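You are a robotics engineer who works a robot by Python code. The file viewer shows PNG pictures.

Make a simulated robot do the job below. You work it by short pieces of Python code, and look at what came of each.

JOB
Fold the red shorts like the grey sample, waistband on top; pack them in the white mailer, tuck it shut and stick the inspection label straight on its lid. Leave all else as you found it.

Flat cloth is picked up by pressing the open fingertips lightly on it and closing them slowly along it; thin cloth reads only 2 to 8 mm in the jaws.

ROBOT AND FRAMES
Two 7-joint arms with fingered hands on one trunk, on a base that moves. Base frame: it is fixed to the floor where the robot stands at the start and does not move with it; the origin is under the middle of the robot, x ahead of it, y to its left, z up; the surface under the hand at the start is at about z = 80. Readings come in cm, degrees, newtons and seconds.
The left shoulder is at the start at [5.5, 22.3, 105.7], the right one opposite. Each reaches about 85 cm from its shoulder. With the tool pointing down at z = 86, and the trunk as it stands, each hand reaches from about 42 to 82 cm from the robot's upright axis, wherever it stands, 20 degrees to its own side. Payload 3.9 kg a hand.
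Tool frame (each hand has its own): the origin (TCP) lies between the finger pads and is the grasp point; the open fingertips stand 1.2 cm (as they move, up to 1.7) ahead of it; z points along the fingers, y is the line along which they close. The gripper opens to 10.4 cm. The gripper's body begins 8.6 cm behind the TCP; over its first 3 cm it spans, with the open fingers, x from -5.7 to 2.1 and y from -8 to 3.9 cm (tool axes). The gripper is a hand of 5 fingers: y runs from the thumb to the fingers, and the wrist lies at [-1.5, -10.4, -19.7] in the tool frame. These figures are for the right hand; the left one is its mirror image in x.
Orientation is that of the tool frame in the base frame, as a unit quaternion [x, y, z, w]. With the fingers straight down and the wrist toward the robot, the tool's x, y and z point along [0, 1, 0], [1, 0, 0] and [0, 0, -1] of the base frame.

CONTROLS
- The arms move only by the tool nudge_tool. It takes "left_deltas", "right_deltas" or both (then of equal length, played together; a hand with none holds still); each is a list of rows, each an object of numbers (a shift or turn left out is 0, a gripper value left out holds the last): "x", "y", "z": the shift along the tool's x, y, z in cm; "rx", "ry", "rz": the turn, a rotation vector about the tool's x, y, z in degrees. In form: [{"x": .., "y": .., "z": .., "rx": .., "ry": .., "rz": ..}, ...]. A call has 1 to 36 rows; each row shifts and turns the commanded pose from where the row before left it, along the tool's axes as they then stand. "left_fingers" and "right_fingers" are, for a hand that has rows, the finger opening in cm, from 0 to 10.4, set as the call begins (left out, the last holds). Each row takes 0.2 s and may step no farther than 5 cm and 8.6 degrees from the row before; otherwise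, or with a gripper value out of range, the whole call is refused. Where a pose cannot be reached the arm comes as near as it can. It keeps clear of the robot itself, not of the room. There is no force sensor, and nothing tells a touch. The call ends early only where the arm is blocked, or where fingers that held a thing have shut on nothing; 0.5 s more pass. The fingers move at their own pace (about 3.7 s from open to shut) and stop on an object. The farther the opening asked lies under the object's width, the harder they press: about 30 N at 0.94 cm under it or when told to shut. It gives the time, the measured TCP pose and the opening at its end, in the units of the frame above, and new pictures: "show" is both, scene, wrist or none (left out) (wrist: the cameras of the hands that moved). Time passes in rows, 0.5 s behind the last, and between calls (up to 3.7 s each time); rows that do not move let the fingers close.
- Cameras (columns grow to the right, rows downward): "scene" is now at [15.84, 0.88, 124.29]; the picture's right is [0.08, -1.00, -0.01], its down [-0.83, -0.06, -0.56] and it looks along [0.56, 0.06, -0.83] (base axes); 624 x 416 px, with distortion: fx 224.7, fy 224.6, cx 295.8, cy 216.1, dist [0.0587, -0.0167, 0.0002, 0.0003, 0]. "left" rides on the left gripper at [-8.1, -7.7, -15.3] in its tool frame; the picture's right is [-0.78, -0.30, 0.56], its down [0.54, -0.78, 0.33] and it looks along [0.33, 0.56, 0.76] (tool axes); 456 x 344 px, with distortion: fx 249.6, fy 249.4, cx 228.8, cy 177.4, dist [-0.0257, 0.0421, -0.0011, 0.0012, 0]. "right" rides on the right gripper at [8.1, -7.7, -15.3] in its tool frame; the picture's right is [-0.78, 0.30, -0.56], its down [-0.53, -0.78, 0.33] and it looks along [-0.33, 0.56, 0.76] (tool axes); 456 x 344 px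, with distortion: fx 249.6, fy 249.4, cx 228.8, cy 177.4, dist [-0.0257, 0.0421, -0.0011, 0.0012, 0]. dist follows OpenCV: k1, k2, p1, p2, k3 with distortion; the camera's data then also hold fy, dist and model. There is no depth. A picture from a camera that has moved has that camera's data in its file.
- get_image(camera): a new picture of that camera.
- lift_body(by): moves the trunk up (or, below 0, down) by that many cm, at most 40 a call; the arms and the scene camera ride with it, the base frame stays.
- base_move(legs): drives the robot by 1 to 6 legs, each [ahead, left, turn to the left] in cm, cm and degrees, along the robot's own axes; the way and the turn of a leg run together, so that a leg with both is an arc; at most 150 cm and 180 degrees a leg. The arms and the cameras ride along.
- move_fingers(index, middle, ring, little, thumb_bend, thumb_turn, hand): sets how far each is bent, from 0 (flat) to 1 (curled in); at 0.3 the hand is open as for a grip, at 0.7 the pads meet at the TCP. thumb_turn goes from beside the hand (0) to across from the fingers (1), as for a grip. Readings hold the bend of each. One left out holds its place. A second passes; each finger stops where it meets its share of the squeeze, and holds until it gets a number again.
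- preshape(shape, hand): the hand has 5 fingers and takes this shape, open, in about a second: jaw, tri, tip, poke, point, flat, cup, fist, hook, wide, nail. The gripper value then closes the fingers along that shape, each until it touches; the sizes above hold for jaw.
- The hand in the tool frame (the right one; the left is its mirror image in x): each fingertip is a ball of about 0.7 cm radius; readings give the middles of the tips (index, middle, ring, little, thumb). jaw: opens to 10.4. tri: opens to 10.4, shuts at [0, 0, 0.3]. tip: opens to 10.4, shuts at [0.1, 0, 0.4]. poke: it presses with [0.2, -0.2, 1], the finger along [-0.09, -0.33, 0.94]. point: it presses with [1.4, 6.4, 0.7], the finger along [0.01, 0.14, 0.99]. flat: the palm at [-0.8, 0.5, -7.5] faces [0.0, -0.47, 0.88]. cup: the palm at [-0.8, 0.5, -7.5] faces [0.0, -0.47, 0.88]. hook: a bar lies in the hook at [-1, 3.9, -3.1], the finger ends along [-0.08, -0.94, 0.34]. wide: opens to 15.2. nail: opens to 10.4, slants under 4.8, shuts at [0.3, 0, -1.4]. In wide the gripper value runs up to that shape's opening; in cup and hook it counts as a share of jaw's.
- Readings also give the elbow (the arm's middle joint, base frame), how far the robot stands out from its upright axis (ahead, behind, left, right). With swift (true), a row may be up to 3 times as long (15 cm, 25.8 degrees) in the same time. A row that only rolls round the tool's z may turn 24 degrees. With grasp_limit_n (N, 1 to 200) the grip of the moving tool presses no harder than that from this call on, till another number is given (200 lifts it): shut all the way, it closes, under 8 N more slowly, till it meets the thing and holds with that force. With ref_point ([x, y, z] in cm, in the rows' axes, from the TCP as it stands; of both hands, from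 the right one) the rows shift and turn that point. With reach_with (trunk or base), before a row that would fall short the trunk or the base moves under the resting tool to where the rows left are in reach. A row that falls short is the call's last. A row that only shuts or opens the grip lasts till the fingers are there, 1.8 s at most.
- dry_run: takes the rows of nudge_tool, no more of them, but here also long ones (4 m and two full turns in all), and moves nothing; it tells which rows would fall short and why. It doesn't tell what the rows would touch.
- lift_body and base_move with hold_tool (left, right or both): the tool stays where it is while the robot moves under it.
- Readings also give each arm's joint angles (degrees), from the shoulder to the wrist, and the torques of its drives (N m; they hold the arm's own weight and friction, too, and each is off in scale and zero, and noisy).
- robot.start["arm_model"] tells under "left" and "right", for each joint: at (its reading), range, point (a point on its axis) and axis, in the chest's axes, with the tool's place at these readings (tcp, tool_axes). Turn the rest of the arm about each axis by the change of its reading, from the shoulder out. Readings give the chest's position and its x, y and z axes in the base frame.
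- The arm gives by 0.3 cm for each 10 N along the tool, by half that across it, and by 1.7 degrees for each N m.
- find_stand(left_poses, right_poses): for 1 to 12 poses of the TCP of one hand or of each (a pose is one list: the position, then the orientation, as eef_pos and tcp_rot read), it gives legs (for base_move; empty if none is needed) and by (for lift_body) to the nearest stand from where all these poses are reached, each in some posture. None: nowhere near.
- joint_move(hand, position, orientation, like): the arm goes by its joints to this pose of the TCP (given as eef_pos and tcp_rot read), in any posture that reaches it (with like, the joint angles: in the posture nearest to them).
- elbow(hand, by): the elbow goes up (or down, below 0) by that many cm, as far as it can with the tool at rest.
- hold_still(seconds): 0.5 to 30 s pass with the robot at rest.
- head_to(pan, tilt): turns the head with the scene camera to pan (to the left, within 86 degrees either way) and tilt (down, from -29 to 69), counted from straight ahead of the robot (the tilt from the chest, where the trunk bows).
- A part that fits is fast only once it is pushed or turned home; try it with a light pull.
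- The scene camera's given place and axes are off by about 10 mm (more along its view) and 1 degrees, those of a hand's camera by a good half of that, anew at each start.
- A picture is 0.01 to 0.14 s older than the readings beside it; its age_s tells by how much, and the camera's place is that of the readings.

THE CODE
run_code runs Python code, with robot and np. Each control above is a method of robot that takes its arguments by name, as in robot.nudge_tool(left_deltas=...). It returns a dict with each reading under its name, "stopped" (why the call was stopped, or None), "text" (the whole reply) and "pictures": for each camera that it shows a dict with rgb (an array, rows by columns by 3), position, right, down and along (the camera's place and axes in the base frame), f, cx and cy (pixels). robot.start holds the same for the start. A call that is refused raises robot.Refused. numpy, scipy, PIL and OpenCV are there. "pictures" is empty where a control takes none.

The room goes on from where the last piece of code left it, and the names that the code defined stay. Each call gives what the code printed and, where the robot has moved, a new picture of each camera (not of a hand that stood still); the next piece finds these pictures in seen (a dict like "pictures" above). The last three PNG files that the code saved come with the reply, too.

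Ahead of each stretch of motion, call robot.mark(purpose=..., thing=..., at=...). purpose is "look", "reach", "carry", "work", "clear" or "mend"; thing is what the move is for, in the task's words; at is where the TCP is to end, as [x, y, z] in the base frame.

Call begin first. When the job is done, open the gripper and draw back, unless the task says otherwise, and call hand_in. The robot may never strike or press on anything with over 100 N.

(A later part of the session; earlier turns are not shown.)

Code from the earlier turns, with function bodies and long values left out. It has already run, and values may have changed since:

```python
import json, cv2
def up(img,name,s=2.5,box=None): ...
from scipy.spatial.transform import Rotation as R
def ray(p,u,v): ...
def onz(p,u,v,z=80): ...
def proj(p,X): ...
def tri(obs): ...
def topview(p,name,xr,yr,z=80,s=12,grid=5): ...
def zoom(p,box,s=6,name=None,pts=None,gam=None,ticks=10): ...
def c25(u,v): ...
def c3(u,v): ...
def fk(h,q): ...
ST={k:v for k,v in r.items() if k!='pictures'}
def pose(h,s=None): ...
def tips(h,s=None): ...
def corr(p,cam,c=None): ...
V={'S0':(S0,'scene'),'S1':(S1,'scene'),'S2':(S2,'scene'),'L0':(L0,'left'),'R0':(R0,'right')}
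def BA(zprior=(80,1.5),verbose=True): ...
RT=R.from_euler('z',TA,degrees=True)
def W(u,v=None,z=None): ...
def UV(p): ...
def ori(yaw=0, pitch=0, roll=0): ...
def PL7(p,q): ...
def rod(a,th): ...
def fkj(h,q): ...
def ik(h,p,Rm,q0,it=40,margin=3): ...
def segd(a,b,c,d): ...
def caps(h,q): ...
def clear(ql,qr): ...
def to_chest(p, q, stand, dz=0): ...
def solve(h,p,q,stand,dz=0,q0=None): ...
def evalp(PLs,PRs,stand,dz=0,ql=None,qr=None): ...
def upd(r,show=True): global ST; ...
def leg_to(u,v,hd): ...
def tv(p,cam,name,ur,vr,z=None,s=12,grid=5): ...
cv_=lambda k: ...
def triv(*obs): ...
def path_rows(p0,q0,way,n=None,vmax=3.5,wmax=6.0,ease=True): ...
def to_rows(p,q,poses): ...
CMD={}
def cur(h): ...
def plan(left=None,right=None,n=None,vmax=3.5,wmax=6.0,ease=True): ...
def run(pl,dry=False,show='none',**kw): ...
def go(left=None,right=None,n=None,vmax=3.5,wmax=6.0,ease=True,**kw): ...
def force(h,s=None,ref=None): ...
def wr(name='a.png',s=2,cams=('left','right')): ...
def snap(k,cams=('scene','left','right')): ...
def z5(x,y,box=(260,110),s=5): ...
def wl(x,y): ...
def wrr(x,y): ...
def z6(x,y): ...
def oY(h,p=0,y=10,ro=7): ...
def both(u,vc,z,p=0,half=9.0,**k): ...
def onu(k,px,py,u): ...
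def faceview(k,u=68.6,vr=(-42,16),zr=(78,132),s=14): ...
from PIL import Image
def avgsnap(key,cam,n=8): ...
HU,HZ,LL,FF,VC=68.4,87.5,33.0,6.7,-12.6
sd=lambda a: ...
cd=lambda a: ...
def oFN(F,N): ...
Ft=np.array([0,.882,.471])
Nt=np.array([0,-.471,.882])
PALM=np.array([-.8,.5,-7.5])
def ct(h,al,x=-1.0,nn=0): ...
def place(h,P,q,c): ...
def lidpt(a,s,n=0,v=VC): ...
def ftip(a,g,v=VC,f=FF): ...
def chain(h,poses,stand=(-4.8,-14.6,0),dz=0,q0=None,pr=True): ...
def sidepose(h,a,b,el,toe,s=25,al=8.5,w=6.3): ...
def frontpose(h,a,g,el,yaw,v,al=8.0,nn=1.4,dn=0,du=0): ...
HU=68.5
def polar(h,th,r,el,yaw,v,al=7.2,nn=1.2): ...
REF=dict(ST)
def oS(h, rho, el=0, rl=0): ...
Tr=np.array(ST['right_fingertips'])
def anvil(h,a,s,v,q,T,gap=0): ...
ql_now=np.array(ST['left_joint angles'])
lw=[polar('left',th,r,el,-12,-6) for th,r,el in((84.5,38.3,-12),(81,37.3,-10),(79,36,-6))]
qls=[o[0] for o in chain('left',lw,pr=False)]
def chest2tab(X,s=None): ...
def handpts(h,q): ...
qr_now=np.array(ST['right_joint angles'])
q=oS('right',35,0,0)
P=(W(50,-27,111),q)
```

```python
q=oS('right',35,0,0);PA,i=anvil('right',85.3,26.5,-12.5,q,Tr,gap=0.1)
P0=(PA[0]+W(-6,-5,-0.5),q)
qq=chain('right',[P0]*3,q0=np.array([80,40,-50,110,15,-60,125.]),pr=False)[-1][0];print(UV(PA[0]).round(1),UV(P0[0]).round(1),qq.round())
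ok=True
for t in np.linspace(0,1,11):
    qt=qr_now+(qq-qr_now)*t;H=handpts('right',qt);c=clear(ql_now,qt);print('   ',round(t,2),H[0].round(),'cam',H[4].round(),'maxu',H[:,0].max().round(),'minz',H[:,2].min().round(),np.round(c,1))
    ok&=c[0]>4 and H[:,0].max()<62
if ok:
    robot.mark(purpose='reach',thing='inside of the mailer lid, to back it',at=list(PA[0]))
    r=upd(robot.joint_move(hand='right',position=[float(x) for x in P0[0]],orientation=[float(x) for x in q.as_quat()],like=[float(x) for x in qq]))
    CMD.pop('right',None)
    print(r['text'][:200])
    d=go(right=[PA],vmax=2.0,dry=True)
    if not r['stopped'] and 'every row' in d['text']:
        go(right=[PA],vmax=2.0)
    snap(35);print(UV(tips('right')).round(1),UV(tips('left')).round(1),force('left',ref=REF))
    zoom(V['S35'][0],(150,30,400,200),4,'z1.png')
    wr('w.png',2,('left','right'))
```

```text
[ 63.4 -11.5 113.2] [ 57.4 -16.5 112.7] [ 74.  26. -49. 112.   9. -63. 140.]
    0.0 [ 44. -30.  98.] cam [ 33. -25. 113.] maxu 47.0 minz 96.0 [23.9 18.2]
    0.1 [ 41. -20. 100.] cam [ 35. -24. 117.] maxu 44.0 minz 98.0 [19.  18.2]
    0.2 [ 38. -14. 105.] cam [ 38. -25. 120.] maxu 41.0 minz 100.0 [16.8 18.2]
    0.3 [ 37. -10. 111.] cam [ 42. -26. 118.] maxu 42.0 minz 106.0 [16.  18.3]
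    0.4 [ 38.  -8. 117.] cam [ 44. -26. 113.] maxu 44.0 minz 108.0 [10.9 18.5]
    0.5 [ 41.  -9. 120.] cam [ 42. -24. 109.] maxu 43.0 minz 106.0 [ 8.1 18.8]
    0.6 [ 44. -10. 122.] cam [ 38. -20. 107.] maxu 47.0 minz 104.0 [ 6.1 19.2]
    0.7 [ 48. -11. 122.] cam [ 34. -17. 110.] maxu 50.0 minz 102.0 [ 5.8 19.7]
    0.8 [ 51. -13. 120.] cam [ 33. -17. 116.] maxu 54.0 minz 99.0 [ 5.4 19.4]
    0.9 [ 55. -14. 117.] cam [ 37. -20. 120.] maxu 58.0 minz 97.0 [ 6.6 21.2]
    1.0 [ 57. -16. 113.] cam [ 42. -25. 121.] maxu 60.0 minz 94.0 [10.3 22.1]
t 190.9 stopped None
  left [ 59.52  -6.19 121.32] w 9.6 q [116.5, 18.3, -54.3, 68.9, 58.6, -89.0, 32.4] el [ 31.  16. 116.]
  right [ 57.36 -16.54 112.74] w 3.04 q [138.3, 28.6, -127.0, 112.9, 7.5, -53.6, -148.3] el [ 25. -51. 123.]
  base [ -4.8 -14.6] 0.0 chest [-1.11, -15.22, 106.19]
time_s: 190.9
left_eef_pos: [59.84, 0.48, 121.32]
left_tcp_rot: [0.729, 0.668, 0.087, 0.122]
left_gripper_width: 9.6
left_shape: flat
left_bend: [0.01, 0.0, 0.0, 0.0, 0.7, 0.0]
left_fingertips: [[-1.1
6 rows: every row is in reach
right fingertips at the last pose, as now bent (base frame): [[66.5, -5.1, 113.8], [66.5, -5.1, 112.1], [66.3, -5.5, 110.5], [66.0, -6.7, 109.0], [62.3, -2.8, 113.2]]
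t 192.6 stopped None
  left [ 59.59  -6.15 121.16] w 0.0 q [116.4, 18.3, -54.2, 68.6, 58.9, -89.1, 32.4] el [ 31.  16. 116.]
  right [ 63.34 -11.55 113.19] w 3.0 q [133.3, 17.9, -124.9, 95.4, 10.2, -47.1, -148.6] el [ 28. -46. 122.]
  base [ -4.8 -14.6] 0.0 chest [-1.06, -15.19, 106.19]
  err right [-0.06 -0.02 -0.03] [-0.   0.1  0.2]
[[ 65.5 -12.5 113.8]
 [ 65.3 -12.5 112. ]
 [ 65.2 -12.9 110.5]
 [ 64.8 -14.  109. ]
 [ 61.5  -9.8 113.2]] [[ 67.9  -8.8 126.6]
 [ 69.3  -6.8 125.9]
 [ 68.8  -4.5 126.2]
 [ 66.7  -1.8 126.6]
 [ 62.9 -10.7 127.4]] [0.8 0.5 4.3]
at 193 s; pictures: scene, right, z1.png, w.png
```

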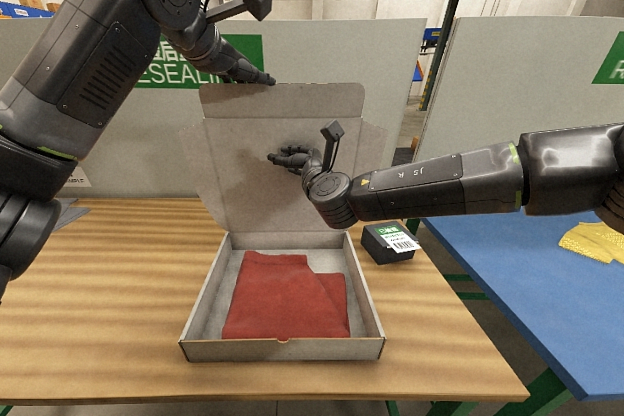

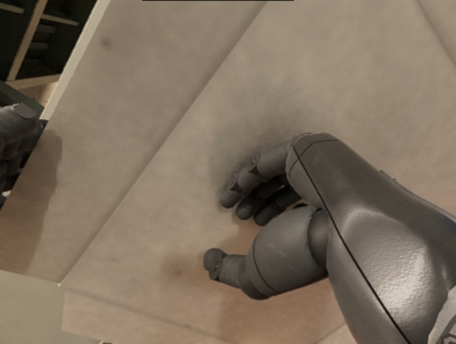

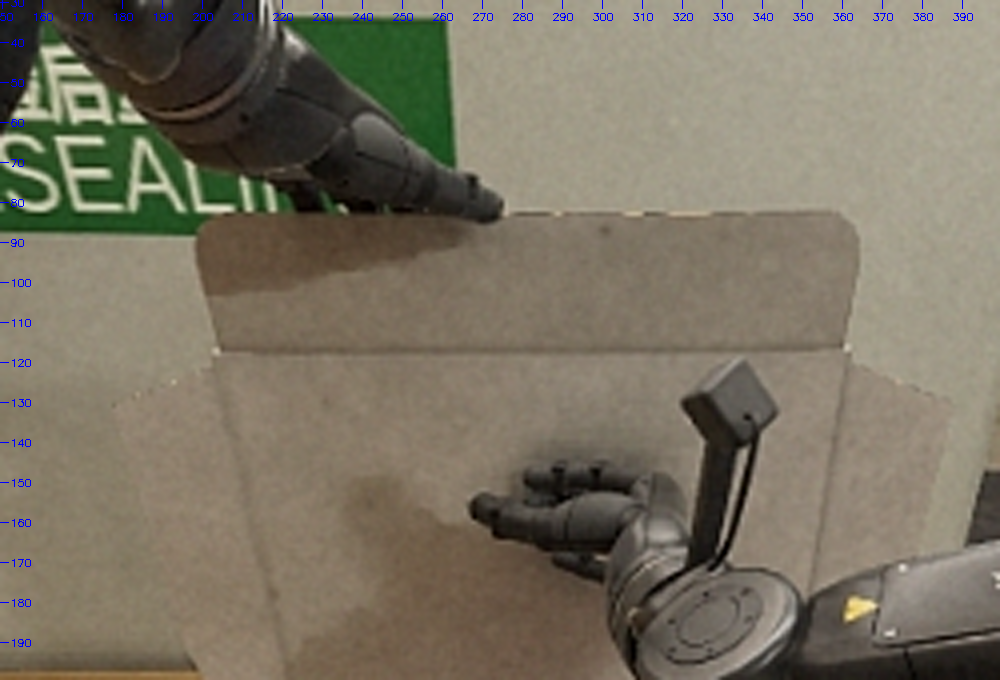

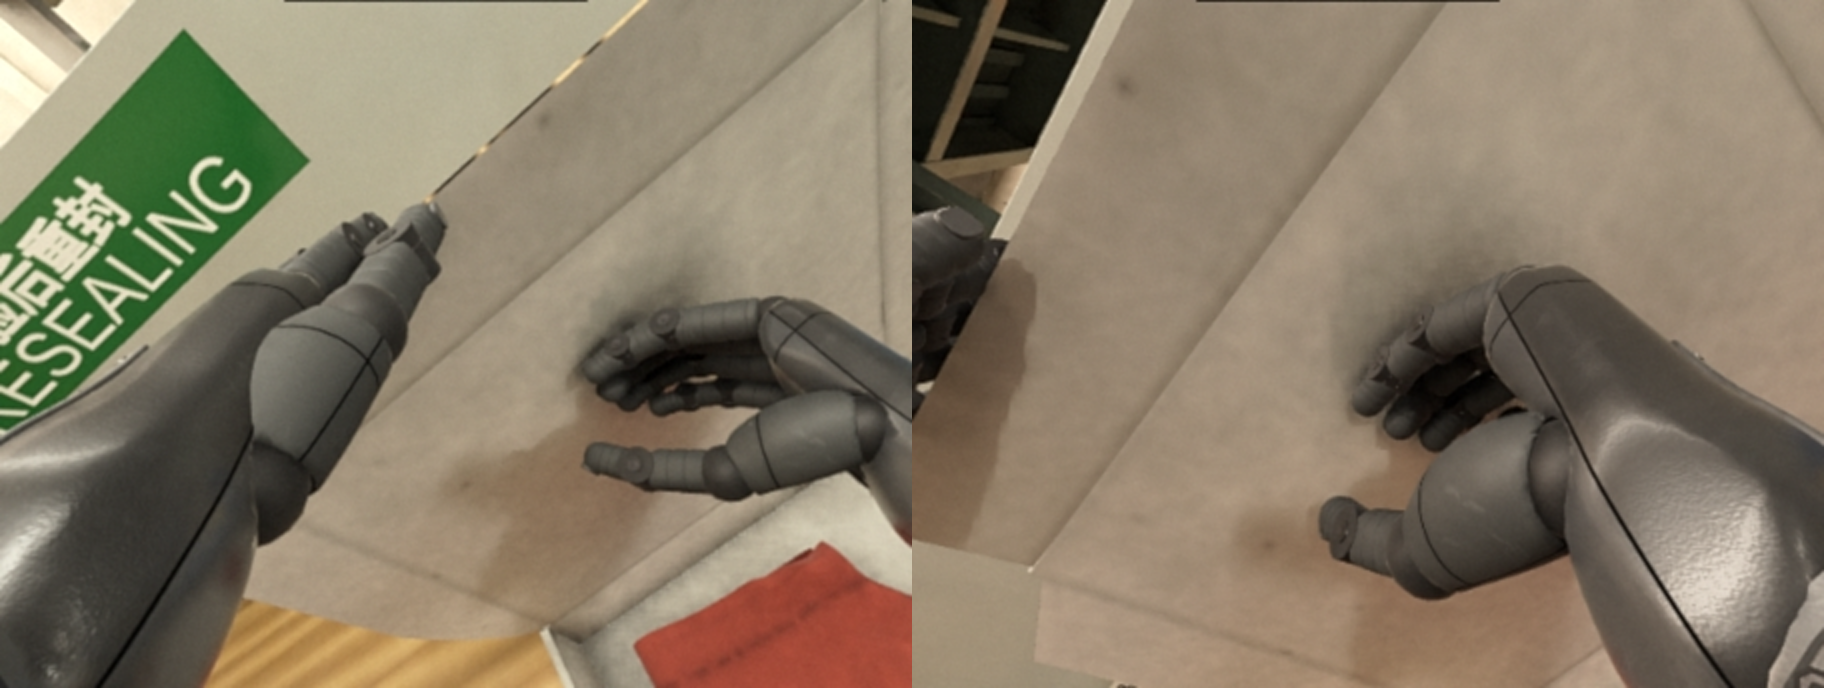

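```python
print('cl',triv(('S35',(203.3,117)),('R35',(59.5,285))))
print('spot',triv(('S35',(300.5,86.7)),('R35',(106.5,43)),('L35',(272,60))))
def tipthr(a,g):
    P=ftip(a,g);x=HU-P[0];z=P[2]-HZ;return np.degrees(np.arctan2(z,x)),np.hypot(x,z)
for g in(10,20,30,45,60,75,90,105,115): print(g,np.round(tipthr(86,g),1))
way=[polar('left',th,r,el,-12,-6) for th,r,el in((82.5,38.2,-11),(80.0,37.6,-9),(78,36.4,-5))]
pl=plan(left=way,vmax=0.8,wmax=2)
d=run(pl,dry=True)
if 'every row' in d['text']:
    robot.mark(purpose='work',thing='tuck flap of the white mailer',at=list(way[-1][0]))
    run(pl)
    print(force('left',ref=REF),ST['left_bend'])
    snap(36);print(UV(tips('left')).round(1))
    zoom(V['S36'][0],(150,30,400,200),4,'z1.png')
    wr('w.png',2,('left','right'))
```

```text
cl (array([ 66.3,   5.1, 120.4]), [0.08, 0.08])
spot (array([ 65.3, -16.5, 126.2]), [0.15, 0.08, 0.08])
10 [84.3 39.6]
20 [82.7 39.4]
30 [81.1 38.9]
45 [78.8 38. ]
60 [76.9 36.8]
75 [75.4 35.3]
90 [74.5 33.7]
105 [74.3 31.9]
115 [74.6 30.8]
8 rows: every row is in reach
left fingertips at the last pose, as now bent (base frame): [[64.5, -1.8, 124.2], [65.7, 0.4, 123.7], [65.0, 2.7, 123.8], [62.6, 5.1, 124.0], [59.6, -4.1, 124.4]]
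t 194.7 stopped None
  left [ 56.16  -6.19 118.41] w 9.6 q [110.0, 25.9, -54.2, 90.8, 53.0, -88.5, 42.1] el [ 30.  20. 112.]
  right [ 63.47 -11.47 113.13] w 3.1 q [133.0, 17.7, -124.9, 94.8, 10.1, -46.7, -148.6] el [ 28. -46. 122.]
  base [ -4.8 -14.6] 0.0 chest [-1.14, -15.22, 106.18]
  err left [-0.07 -0.06  0.57] [ 1.  -1.5  0.1]
[-3.5 -1.4  9.1] [0.03, 0.0, 0.0, 0.0, 0.7, 0.0]
[[ 63.3  -8.9 124.3]
 [ 65.1  -6.9 124.5]
 [ 64.6  -4.6 124.7]
 [ 62.6  -2.  124.7]
 [ 58.5 -10.8 125. ]]
at 195 s; pictures: scene, left, z1.png, w.png
```

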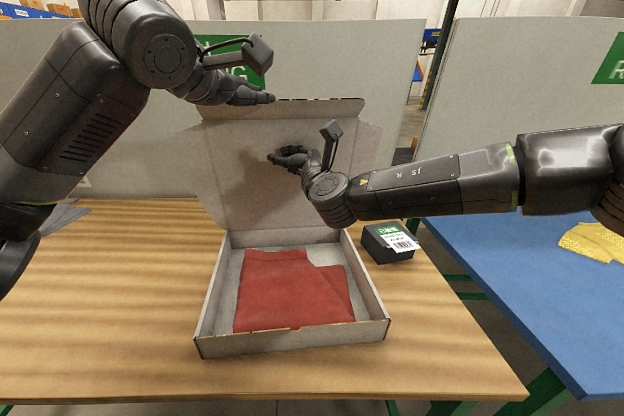

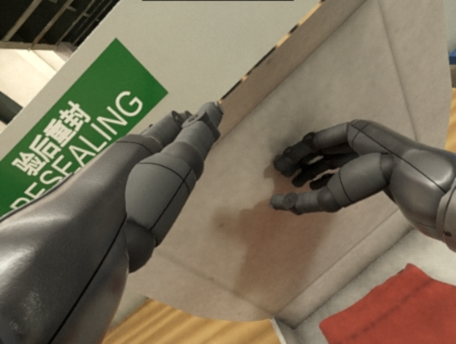

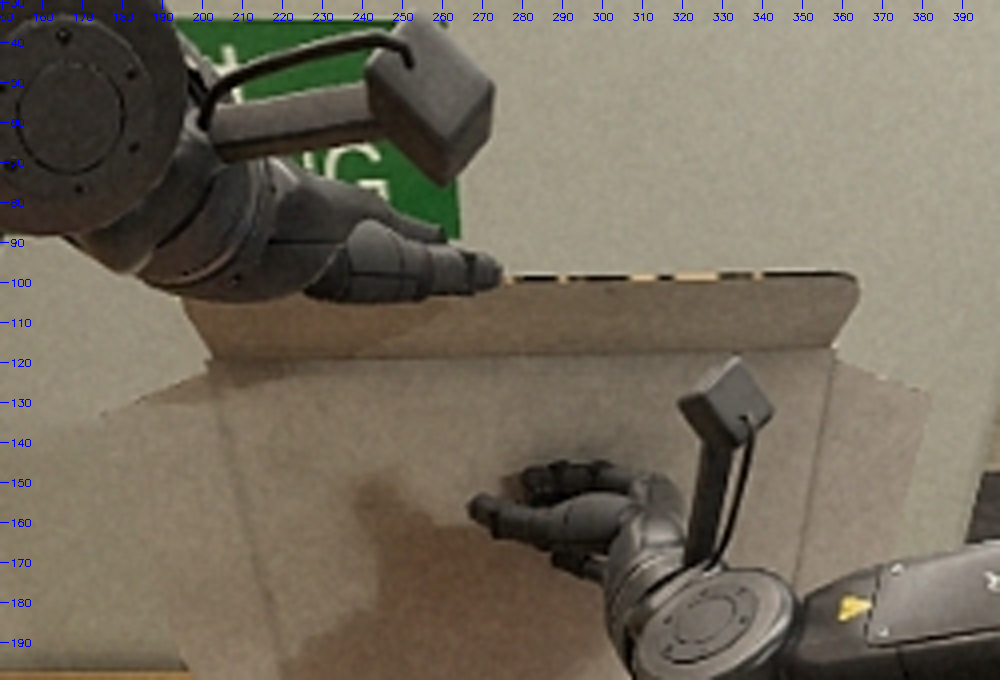

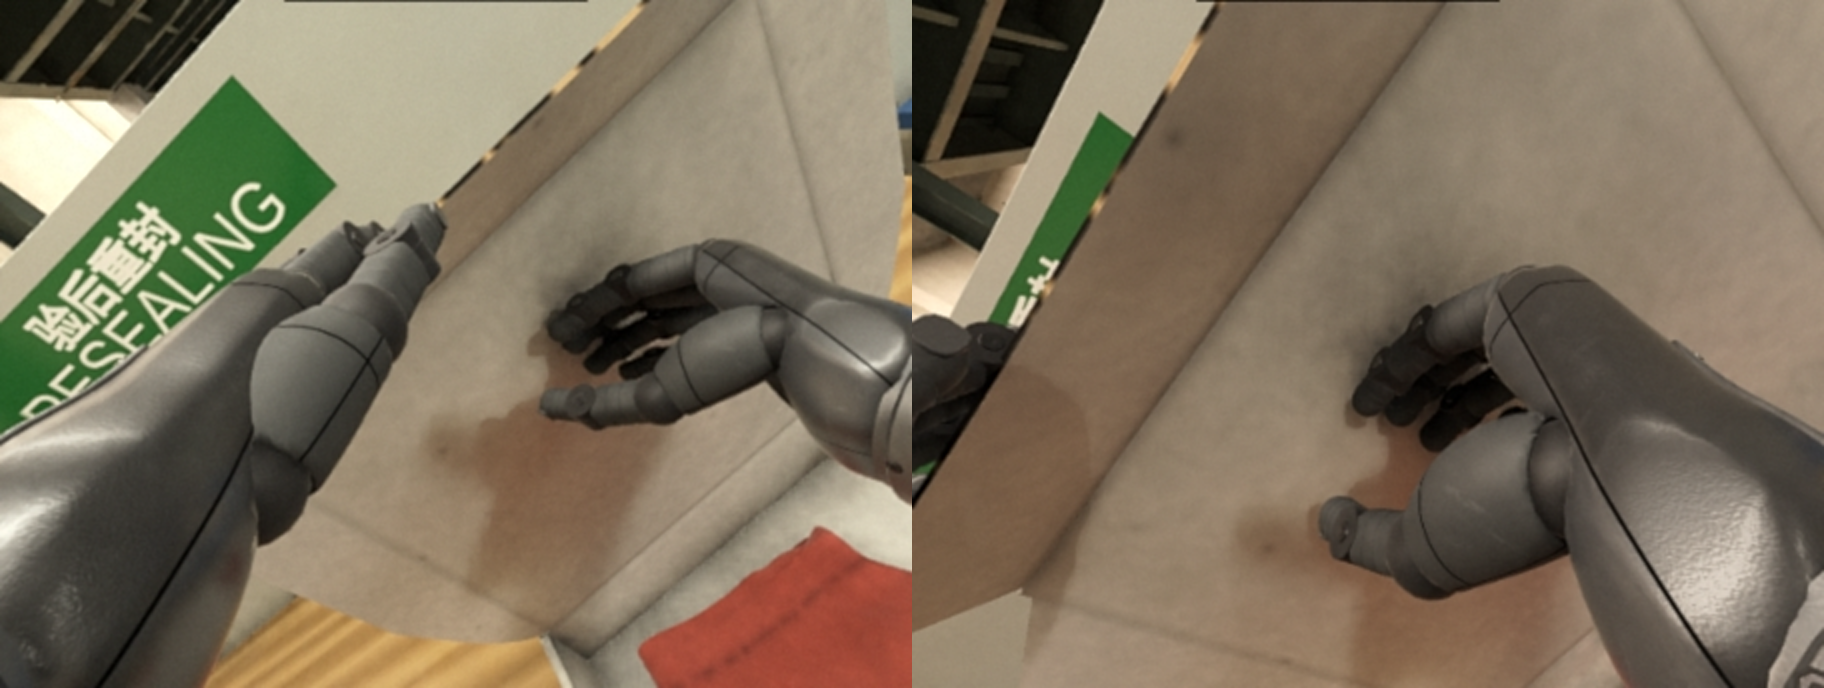

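```python
zoom(V['S36'][0],(180,215,400,370),5,'z2.png',gam=1.0)
zoom(V['S36'][0],(165,85,395,245),5,'z1.png',gam=1.2)
for k,pts in(('S32',[(179.5,340.5),(385.5,338),(188,361),(378.5,359.5)]),):
    print([UV(onz(cv_(k),*p,z)).round(1) for p,z in zip(pts,(87.4,87.4,80.15,80.15))])
```

```text
[array([35. ,  6. , 87.4]), array([ 35.2, -31.7,  87.4]), array([35. ,  6.3, 80.2]), array([ 35. , -31.7,  80.2])]
at 195 s; pictures: z2.png, z1.png
```

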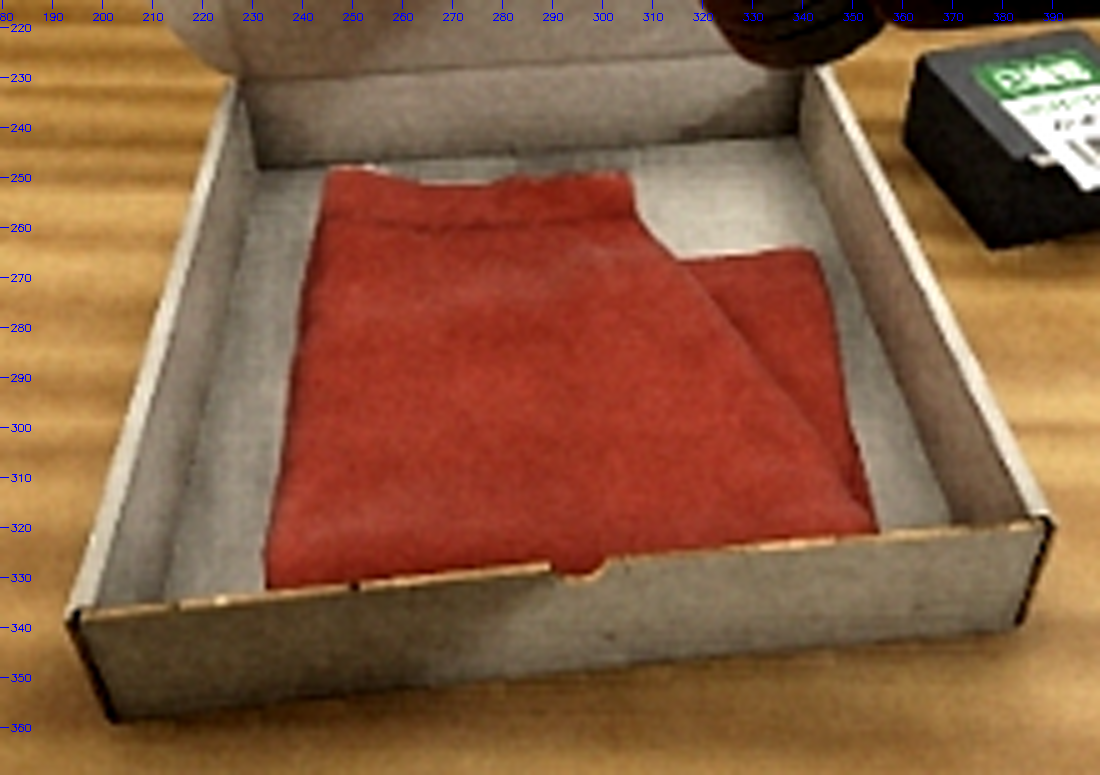

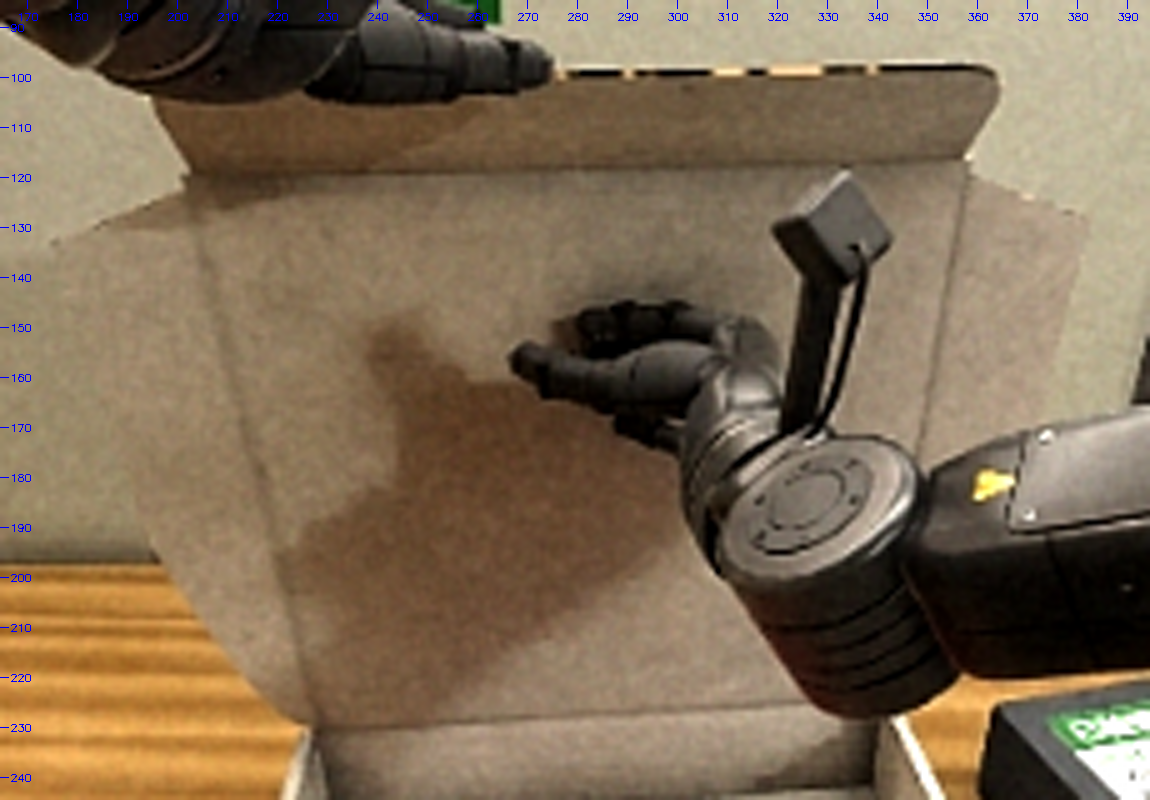

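```python
from scipy.optimize import least_squares
BX=dict(u=68.5,v=-12.7,psi=0,a=92,g=0,bl=0,br=0)
def bx(P,b=None):
    b=b or BX;P=np.atleast_2d(np.array(P,float));c,s=cd(b['psi']),sd(b['psi'])
    return np.stack([b['u']+c*P[:,0]-s*P[:,1],b['v']+s*P[:,0]+c*P[:,1],P[:,2]],1)
def lp(b,s,n,y): return [-s*cd(b['a'])-n*sd(b['a']),y,HZ+s*sd(b['a'])-n*cd(b['a'])]
HW=17.5
def sf(b,sg,s,w):
    be=b['bl'] if sg>0 else b['br'];return lp(b,s,w*sd(be),sg*(HW+w*cd(be)))
def ff(b,f,y): return lp(b,LL+f*cd(b['g']),f*sd(b['g']),y)
SFO=[(0,0),(2.7,2.5),(8.5,4.8),(14.5,6.3),(30,6.4),(32.3,0)]
def feats(b):
    f=dict(ftl=[-33.45,18.9,87.4],ftr=[-33.45,-18.9,87.4],fbl=[-33.45,18.9,80.15],fbr=[-33.45,-18.9,80.15],hl=[0,18.3,87.4],hr=[0,-18.3,87.4],
      cl=lp(b,LL,0,17.4),cr=lp(b,LL,0,-17.4),fl=sf(b,1,30,6.4),fr=sf(b,-1,30,6.4),spot=ff(b,5.9,-3.9),lspot=lp(b,24.4,0,10.4))
    return {k:bx(v,b)[0] for k,v in f.items()}
def wire(b):
    Ls=[[[0,18.9,87.4],[-33.45,18.9,87.4],[-33.45,-18.9,87.4],[0,-18.9,87.4],[0,18.9,87.4]],[[0,18.9,80.15],[-33.45,18.9,80.15],[-33.45,-18.9,80.15],[0,-18.9,80.15]],
      [lp(b,0,0,HW),lp(b,LL,0,HW),lp(b,LL,0,-HW),lp(b,0,0,-HW)],[sf(b,1,*x) for x in SFO],[sf(b,-1,*x) for x in SFO],
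      [ff(b,0,17.1),ff(b,5.5,17.1),ff(b,FF,15.8),ff(b,FF,-15.8),ff(b,5.5,-17.1),ff(b,0,-17.1)]]
    return [bx(l,b) for l in Ls]
def over(k,b=None,box=None,s=2,name=None,gam=None):
    b=b or BX;p=cv_(k);H_,W_=p['rgb'].shape[:2];box=box or (0,0,W_,H_)
    im=zoom(p,box,s,None,None,gam,ticks=10 if s>=4 else 20)
    for l in wire(b):
        for A,B in zip(l[:-1],l[1:]):
            n=max(2,int(np.linalg.norm(B-A)/0.7));X=RT.apply(np.linspace(A,B,n));D=X-p['position']
            ok=(D@p['along'])/np.linalg.norm(D,axis=1)>0.5
            if ok.any():
                for x,y in proj(p,X[ok]): cv2.circle(im,(int((x-box[0]+.5)*s),int((y-box[1]+.5)*s)),1,(0,255,255),-1)
    if name: Image.fromarray(im).save(name)
    return im
def fitbox(obs,free=('u','v','psi','a','g'),store=True):
    cs={k:cv_(k) for k,_,_ in obs}
    def res(x):
        b=dict(BX,**dict(zip(free,x)));f=feats(b)
        return np.concatenate([proj(cs[k],W(f[n]))[0]-px for k,n,px in obs])
    s=least_squares(res,[BX[k] for k in free]);b=dict(BX,**{k:round(float(x),2) for k,x in zip(free,s.x)})
    print(b,'res',s.fun.round(1))
    if store: BX.update(b)
    return b
fitbox([('S36','ftl',(193.8,336.5)),('S36','ftr',(390,318.5)),('S36','fbl',(202,358.5)),('S36','fbr',(383.5,339.5)),('S36','hl',(226,230.3)),('S36','cl',(201.3,119.8)),('S36','cr',(358.3,116.8)),('S36','spot',(302,102)),('R36','spot',(130.5,68)),('L36','spot',(268,62)),('R36','lspot',(178,273)),('L36','lspot',(220,225.5))])
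over('S36',box=(160,80,410,370),s=3,name='z1.png')
Image.fromarray(np.hstack([over('L36'),over('R36')])).save('w.png')
```

```text
{'u': 70.87, 'v': -12.5, 'psi': 3.75, 'a': 78.29, 'g': -50.91, 'bl': 0, 'br': 0} res [ -1.4  -3.2  -1.5   1.3  -1.1  -4.6  -1.9   1.    3.1  -1.3   0.6   3.2
   4.8   3.6  -1.2  -5.8  13.3  -7.  -24.5  -6.1   2.5  11.8   6.5   5.3]
at 195 s; pictures: z1.png, w.png
```

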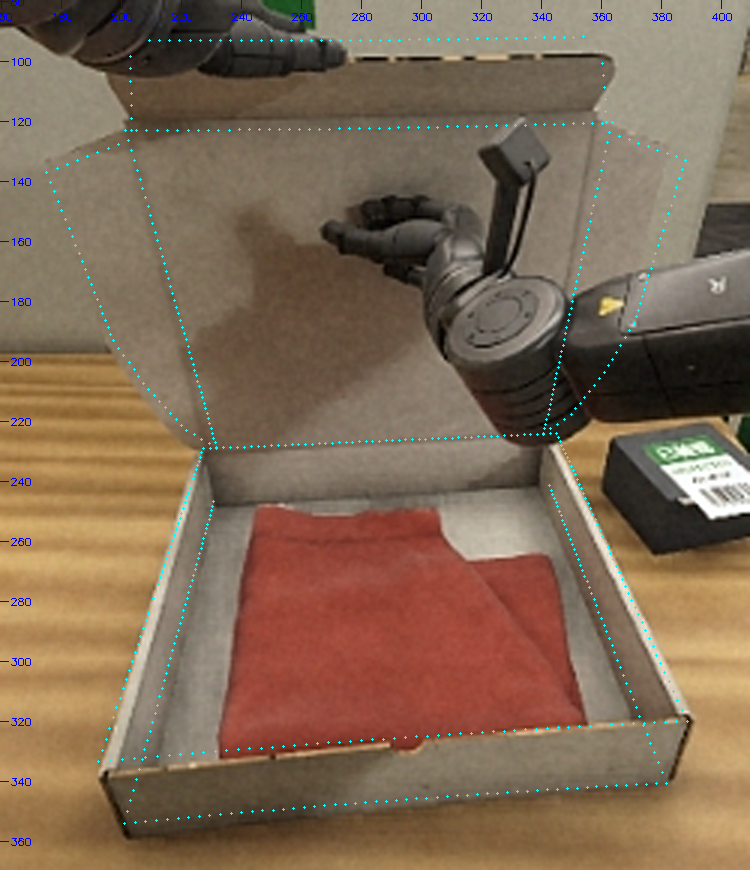

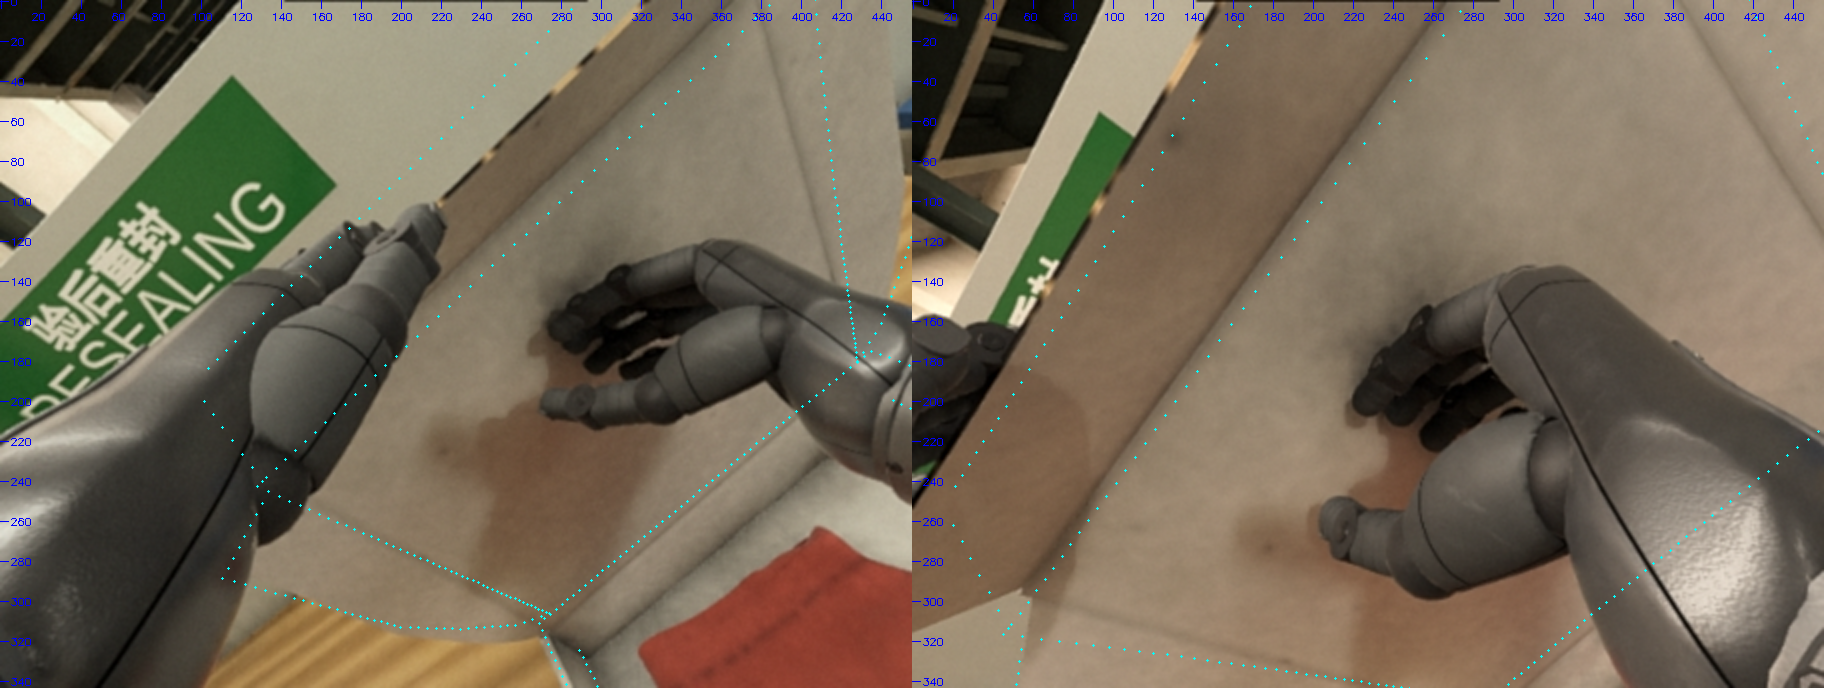

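```python
BX.update(g=45,a=84)
fitbox([('S36','ftl',(193.8,336.5)),('S36','ftr',(390,318.5)),('S36','fbl',(202,358.5)),('S36','fbr',(383.5,339.5)),('S36','hl',(226,230.3)),('S36','cl',(201.3,119.8)),('S36','cr',(358.3,116.8)),('S36','spot',(302,102)),('R36','spot',(130.5,68)),('L36','spot',(268,62)),('R36','lspot',(178,273)),('L36','lspot',(220,225.5))])
over('S36',box=(160,80,410,370),s=3,name='z1.png')
Image.fromarray(np.hstack([over('L36'),over('R36')])).save('w.png')
print(bx(ff(BX,FF,6)),UV(tips('left')).round(1))
```

```text
{'u': 70.58, 'v': -12.13, 'psi': 5.31, 'a': 83.2, 'g': 46.23, 'bl': 0, 'br': 0} res [ 0.2  0.7  0.6  0.   0.5 -0.8  0.  -0.3  1.4  0.2  1.4 -0.8 -0.2 -0.8
  0.5  0.3 -1.   1.2  0.4 -0.8 -1.1  0.5  0.2 -1.5]
[[ 60.8041744   -7.01273723 124.29722017]] [[ 63.3  -8.9 124.3]
 [ 65.1  -6.9 124.5]
 [ 64.6  -4.6 124.7]
 [ 62.6  -2.  124.7]
 [ 58.5 -10.8 125. ]]
at 195 s; pictures: z1.png, w.png
```

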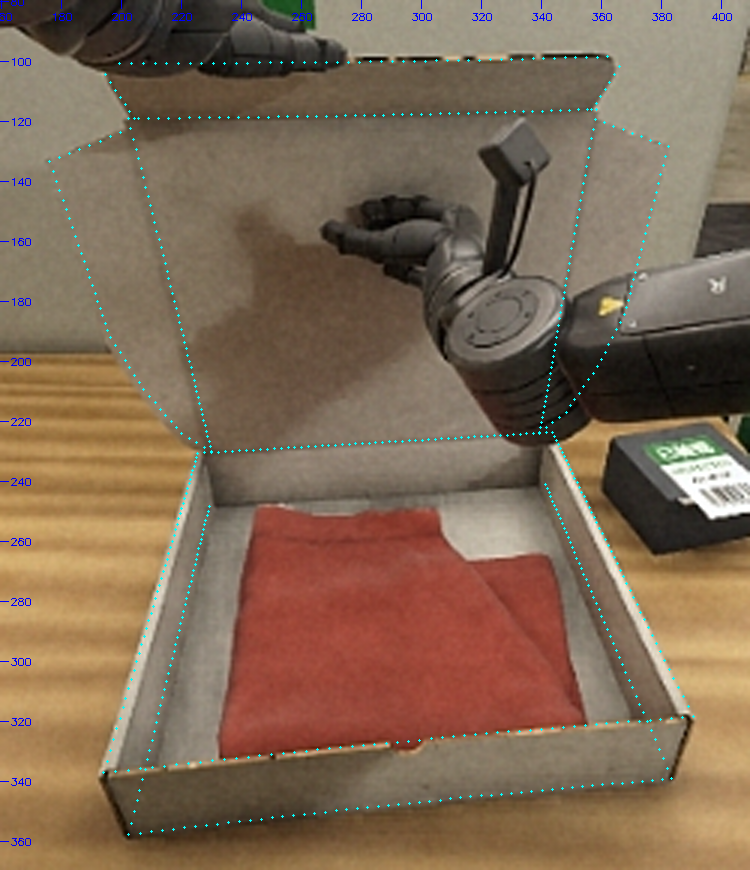

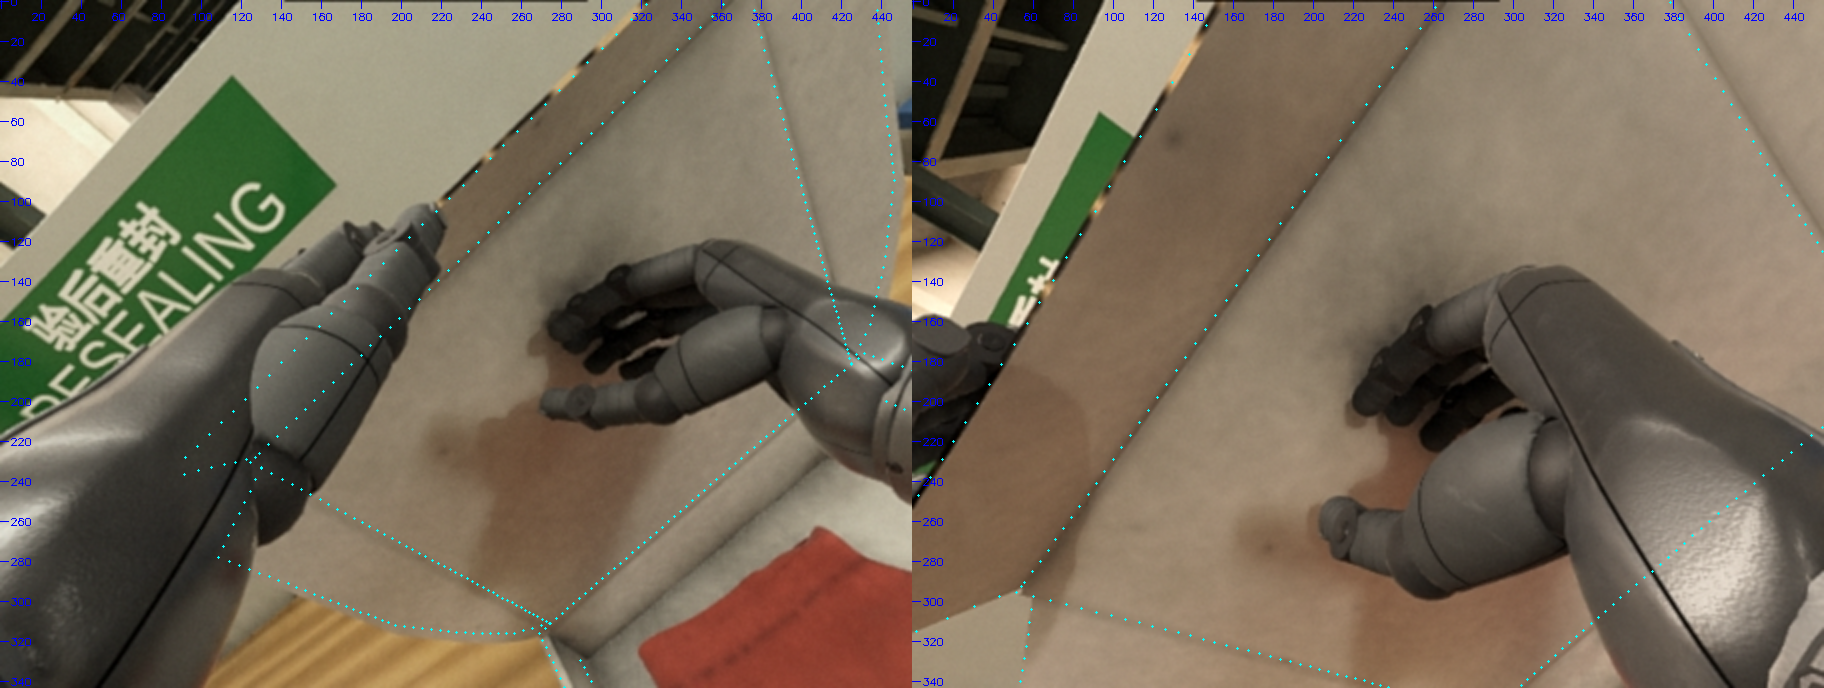

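```python
p,q=pose('left');E=W(bx(ff(BX,FF,6))[0]);cE=q.inv().apply(E-p)
print('edge in tool',cE.round(1),'along',((cE-PALM*[-1,1,1])@Ft).round(1),'n',((cE-PALM*[-1,1,1])@Nt).round(1),tipthr(83.2,46.2))
def RB(b=None): return R.from_euler('z',(b or BX)['psi'],degrees=True)
def polarB(th,r,el,yaw=-15,y=6.0,c=None):
    N=RB().apply([sd(el),0,-cd(el)]);F=RB().apply(np.array([cd(el),0,sd(el)])*cd(yaw)+np.array([0,1,0])*sd(yaw))
    return place('left',bx([-r*cd(th),y,HZ+r*sd(th)])[0],oFN(F,N),cE if c is None else c)
pc,qc=cur('left');Ec=UV(pc+qc.apply(cE));print('cmd edge',Ec.round(1))
way=[polarB(th,r,el) for th,r,el in((78.5,36.6,-3),(82,34.8,3),(84.5,32.6,10),(85.5,31.0,17))]
PR1=(W(58,-24,112),oS('right',30));PR2=(W(56,-39,111),oS('right',15))
pl=plan(left=way,vmax=0.9,wmax=2.5)
n=len(pl['left']);pl['right']=path_rows(*cur('right'),[PR1,PR2],n,3.5,6,True)
ol=chain('left',pl['left'],pr=4);orr=chain('right',pl['right'],pr=4)
print([round(clear(a[0],b[0])[0],1) for a,b in zip(ol,orr)])
d=run(pl,dry=True)
```

```text
edge in tool [ 0.2  6.7 -3.4] along 7.4 n 0.7 (np.float64(75.8785286198419), np.float64(37.94674836511679))
cmd edge [ 61.   -6.9 123.6]
    0 [ 56.  -6. 118.] [109.  26. -54.  90.  54. -88.  42.] 0.01 27
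    5 [ 60.  -6. 117.] [107.  26. -56.  89.  47. -83.  43.] 0.02 32
    11 [ 64.  -6. 113.] [100.  28. -59.  91.  35. -71.  46.] 0.0 44
    16 [ 65.  -6. 111.] [ 95.  30. -61.  94.  24. -63.  50.] 0.0 50
    0 [ 63. -12. 113.] [ 133.   18. -125.   95.   10.  -47. -148.] 0.0 22
    5 [ 59. -20. 112.] [ 136.   34. -127.  109.    0.  -44. -147.] 0.0 20
    11 [ 57. -32. 111.] [ 131.   61. -122.  108.  -24.  -14. -143.] 0.01 25
    16 [ 56. -39. 111.] [ 101.   71.  -85.   99.  -31.   12. -147.] 0.01 25
[np.float64(5.5), np.float64(5.7), np.float64(6.2), np.float64(7.2), np.float64(8.6), np.float64(10.4), np.float64(12.3), np.float64(14.4), np.float64(16.5), np.float64(18.3), np.float64(19.2), np.float64(20.4), np.float64(21.7), np.float64(23.0), np.float64(24.0), np.float64(24.7), np.float64(24.9)]
17 rows: every row is in reach
left fingertips at the last pose, as now bent (base frame): [[70.7, -0.5, 119.2], [71.8, 1.7, 120.0], [71.0, 4.0, 120.0], [68.7, 6.3, 119.3], [66.1, -3.0, 118.2]]
right fingertips at the last pose, as now bent (base frame): [[62.5, -32.5, 111.6], [62.8, -32.5, 109.9], [62.4, -32.9, 108.3], [62.5, -34.1, 106.8], [57.7, -31.8, 111.0]]
at 195 s; pictures: scene
```

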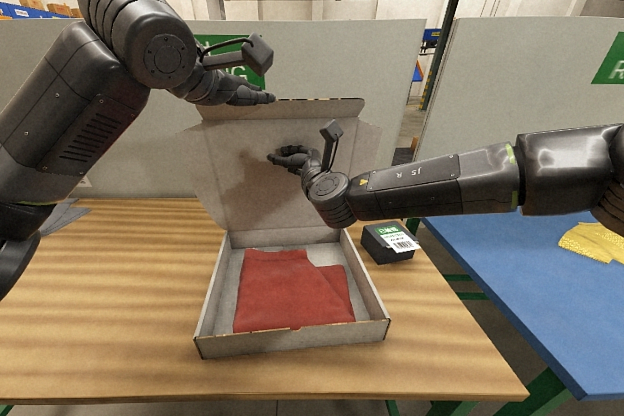

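```python
pl['right']=path_rows(*cur('right'),[(W(59,-21,112.3),oS('right',33)),(W(58.5,-29,111.5),oS('right',28))],n,3.5,6,True)
d=run(pl,dry=True)
if 'every row' in d['text']:
    robot.mark(purpose='work',thing='tuck flap of the white mailer',at=list(way[-1][0]))
    run(pl)
    print(force('left',ref=REF),ST['left_bend'])
    snap(37);print(UV(tips('left')).round(1))
    BX.update(a=97,g=103)
    over('S37',box=(160,80,410,370),s=4,name='z1.png')
    Image.fromarray(np.hstack([over('L37'),over('R37')])).save('w.png')
```

```text
17 rows: every row is in reach
left fingertips at the last pose, as now bent (base frame): [[70.7, -0.5, 119.2], [71.8, 1.7, 120.0], [71.0, 4.0, 120.0], [68.7, 6.3, 119.3], [66.1, -3.0, 118.2]]
right fingertips at the last pose, as now bent (base frame): [[63.7, -22.8, 112.1], [64.0, -22.9, 110.4], [63.6, -23.1, 108.8], [63.4, -24.4, 107.3], [59.3, -21.0, 111.5]]
t 198.6 stopped None
  left [ 65.21  -5.65 111.64] w 0.0 q [94.7, 29.3, -60.8, 94.2, 23.3, -63.3, 49.7] el [ 30.  22. 104.]
  right [ 58.57 -29.07 111.46] w 3.0 q [135.1, 52.4, -128.5, 110.2, -12.6, -27.3, -146.7] el [ 19. -62. 117.]
  base [ -4.8 -14.6] 0.0 chest [-1.18, -15.26, 106.35]
  err left [-0.06 -0.03  0.37] [ 0.  -0.6 -0.3]
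  err right [ 0.07 -0.07 -0.04] [ 0.1  0.3 -0.1]
[-2.  -0.7  4.9] [0.0, 0.0, 0.0, 0.0, 0.7, 0.0]
[[ 69.9  -8.2 120.2]
 [ 71.4  -6.2 120.6]
 [ 70.7  -4.  120.5]
 [ 68.6  -1.3 119.9]
 [ 65.2 -10.3 118.6]]
at 199 s; pictures: scene, right, left, z1.png, w.png
```

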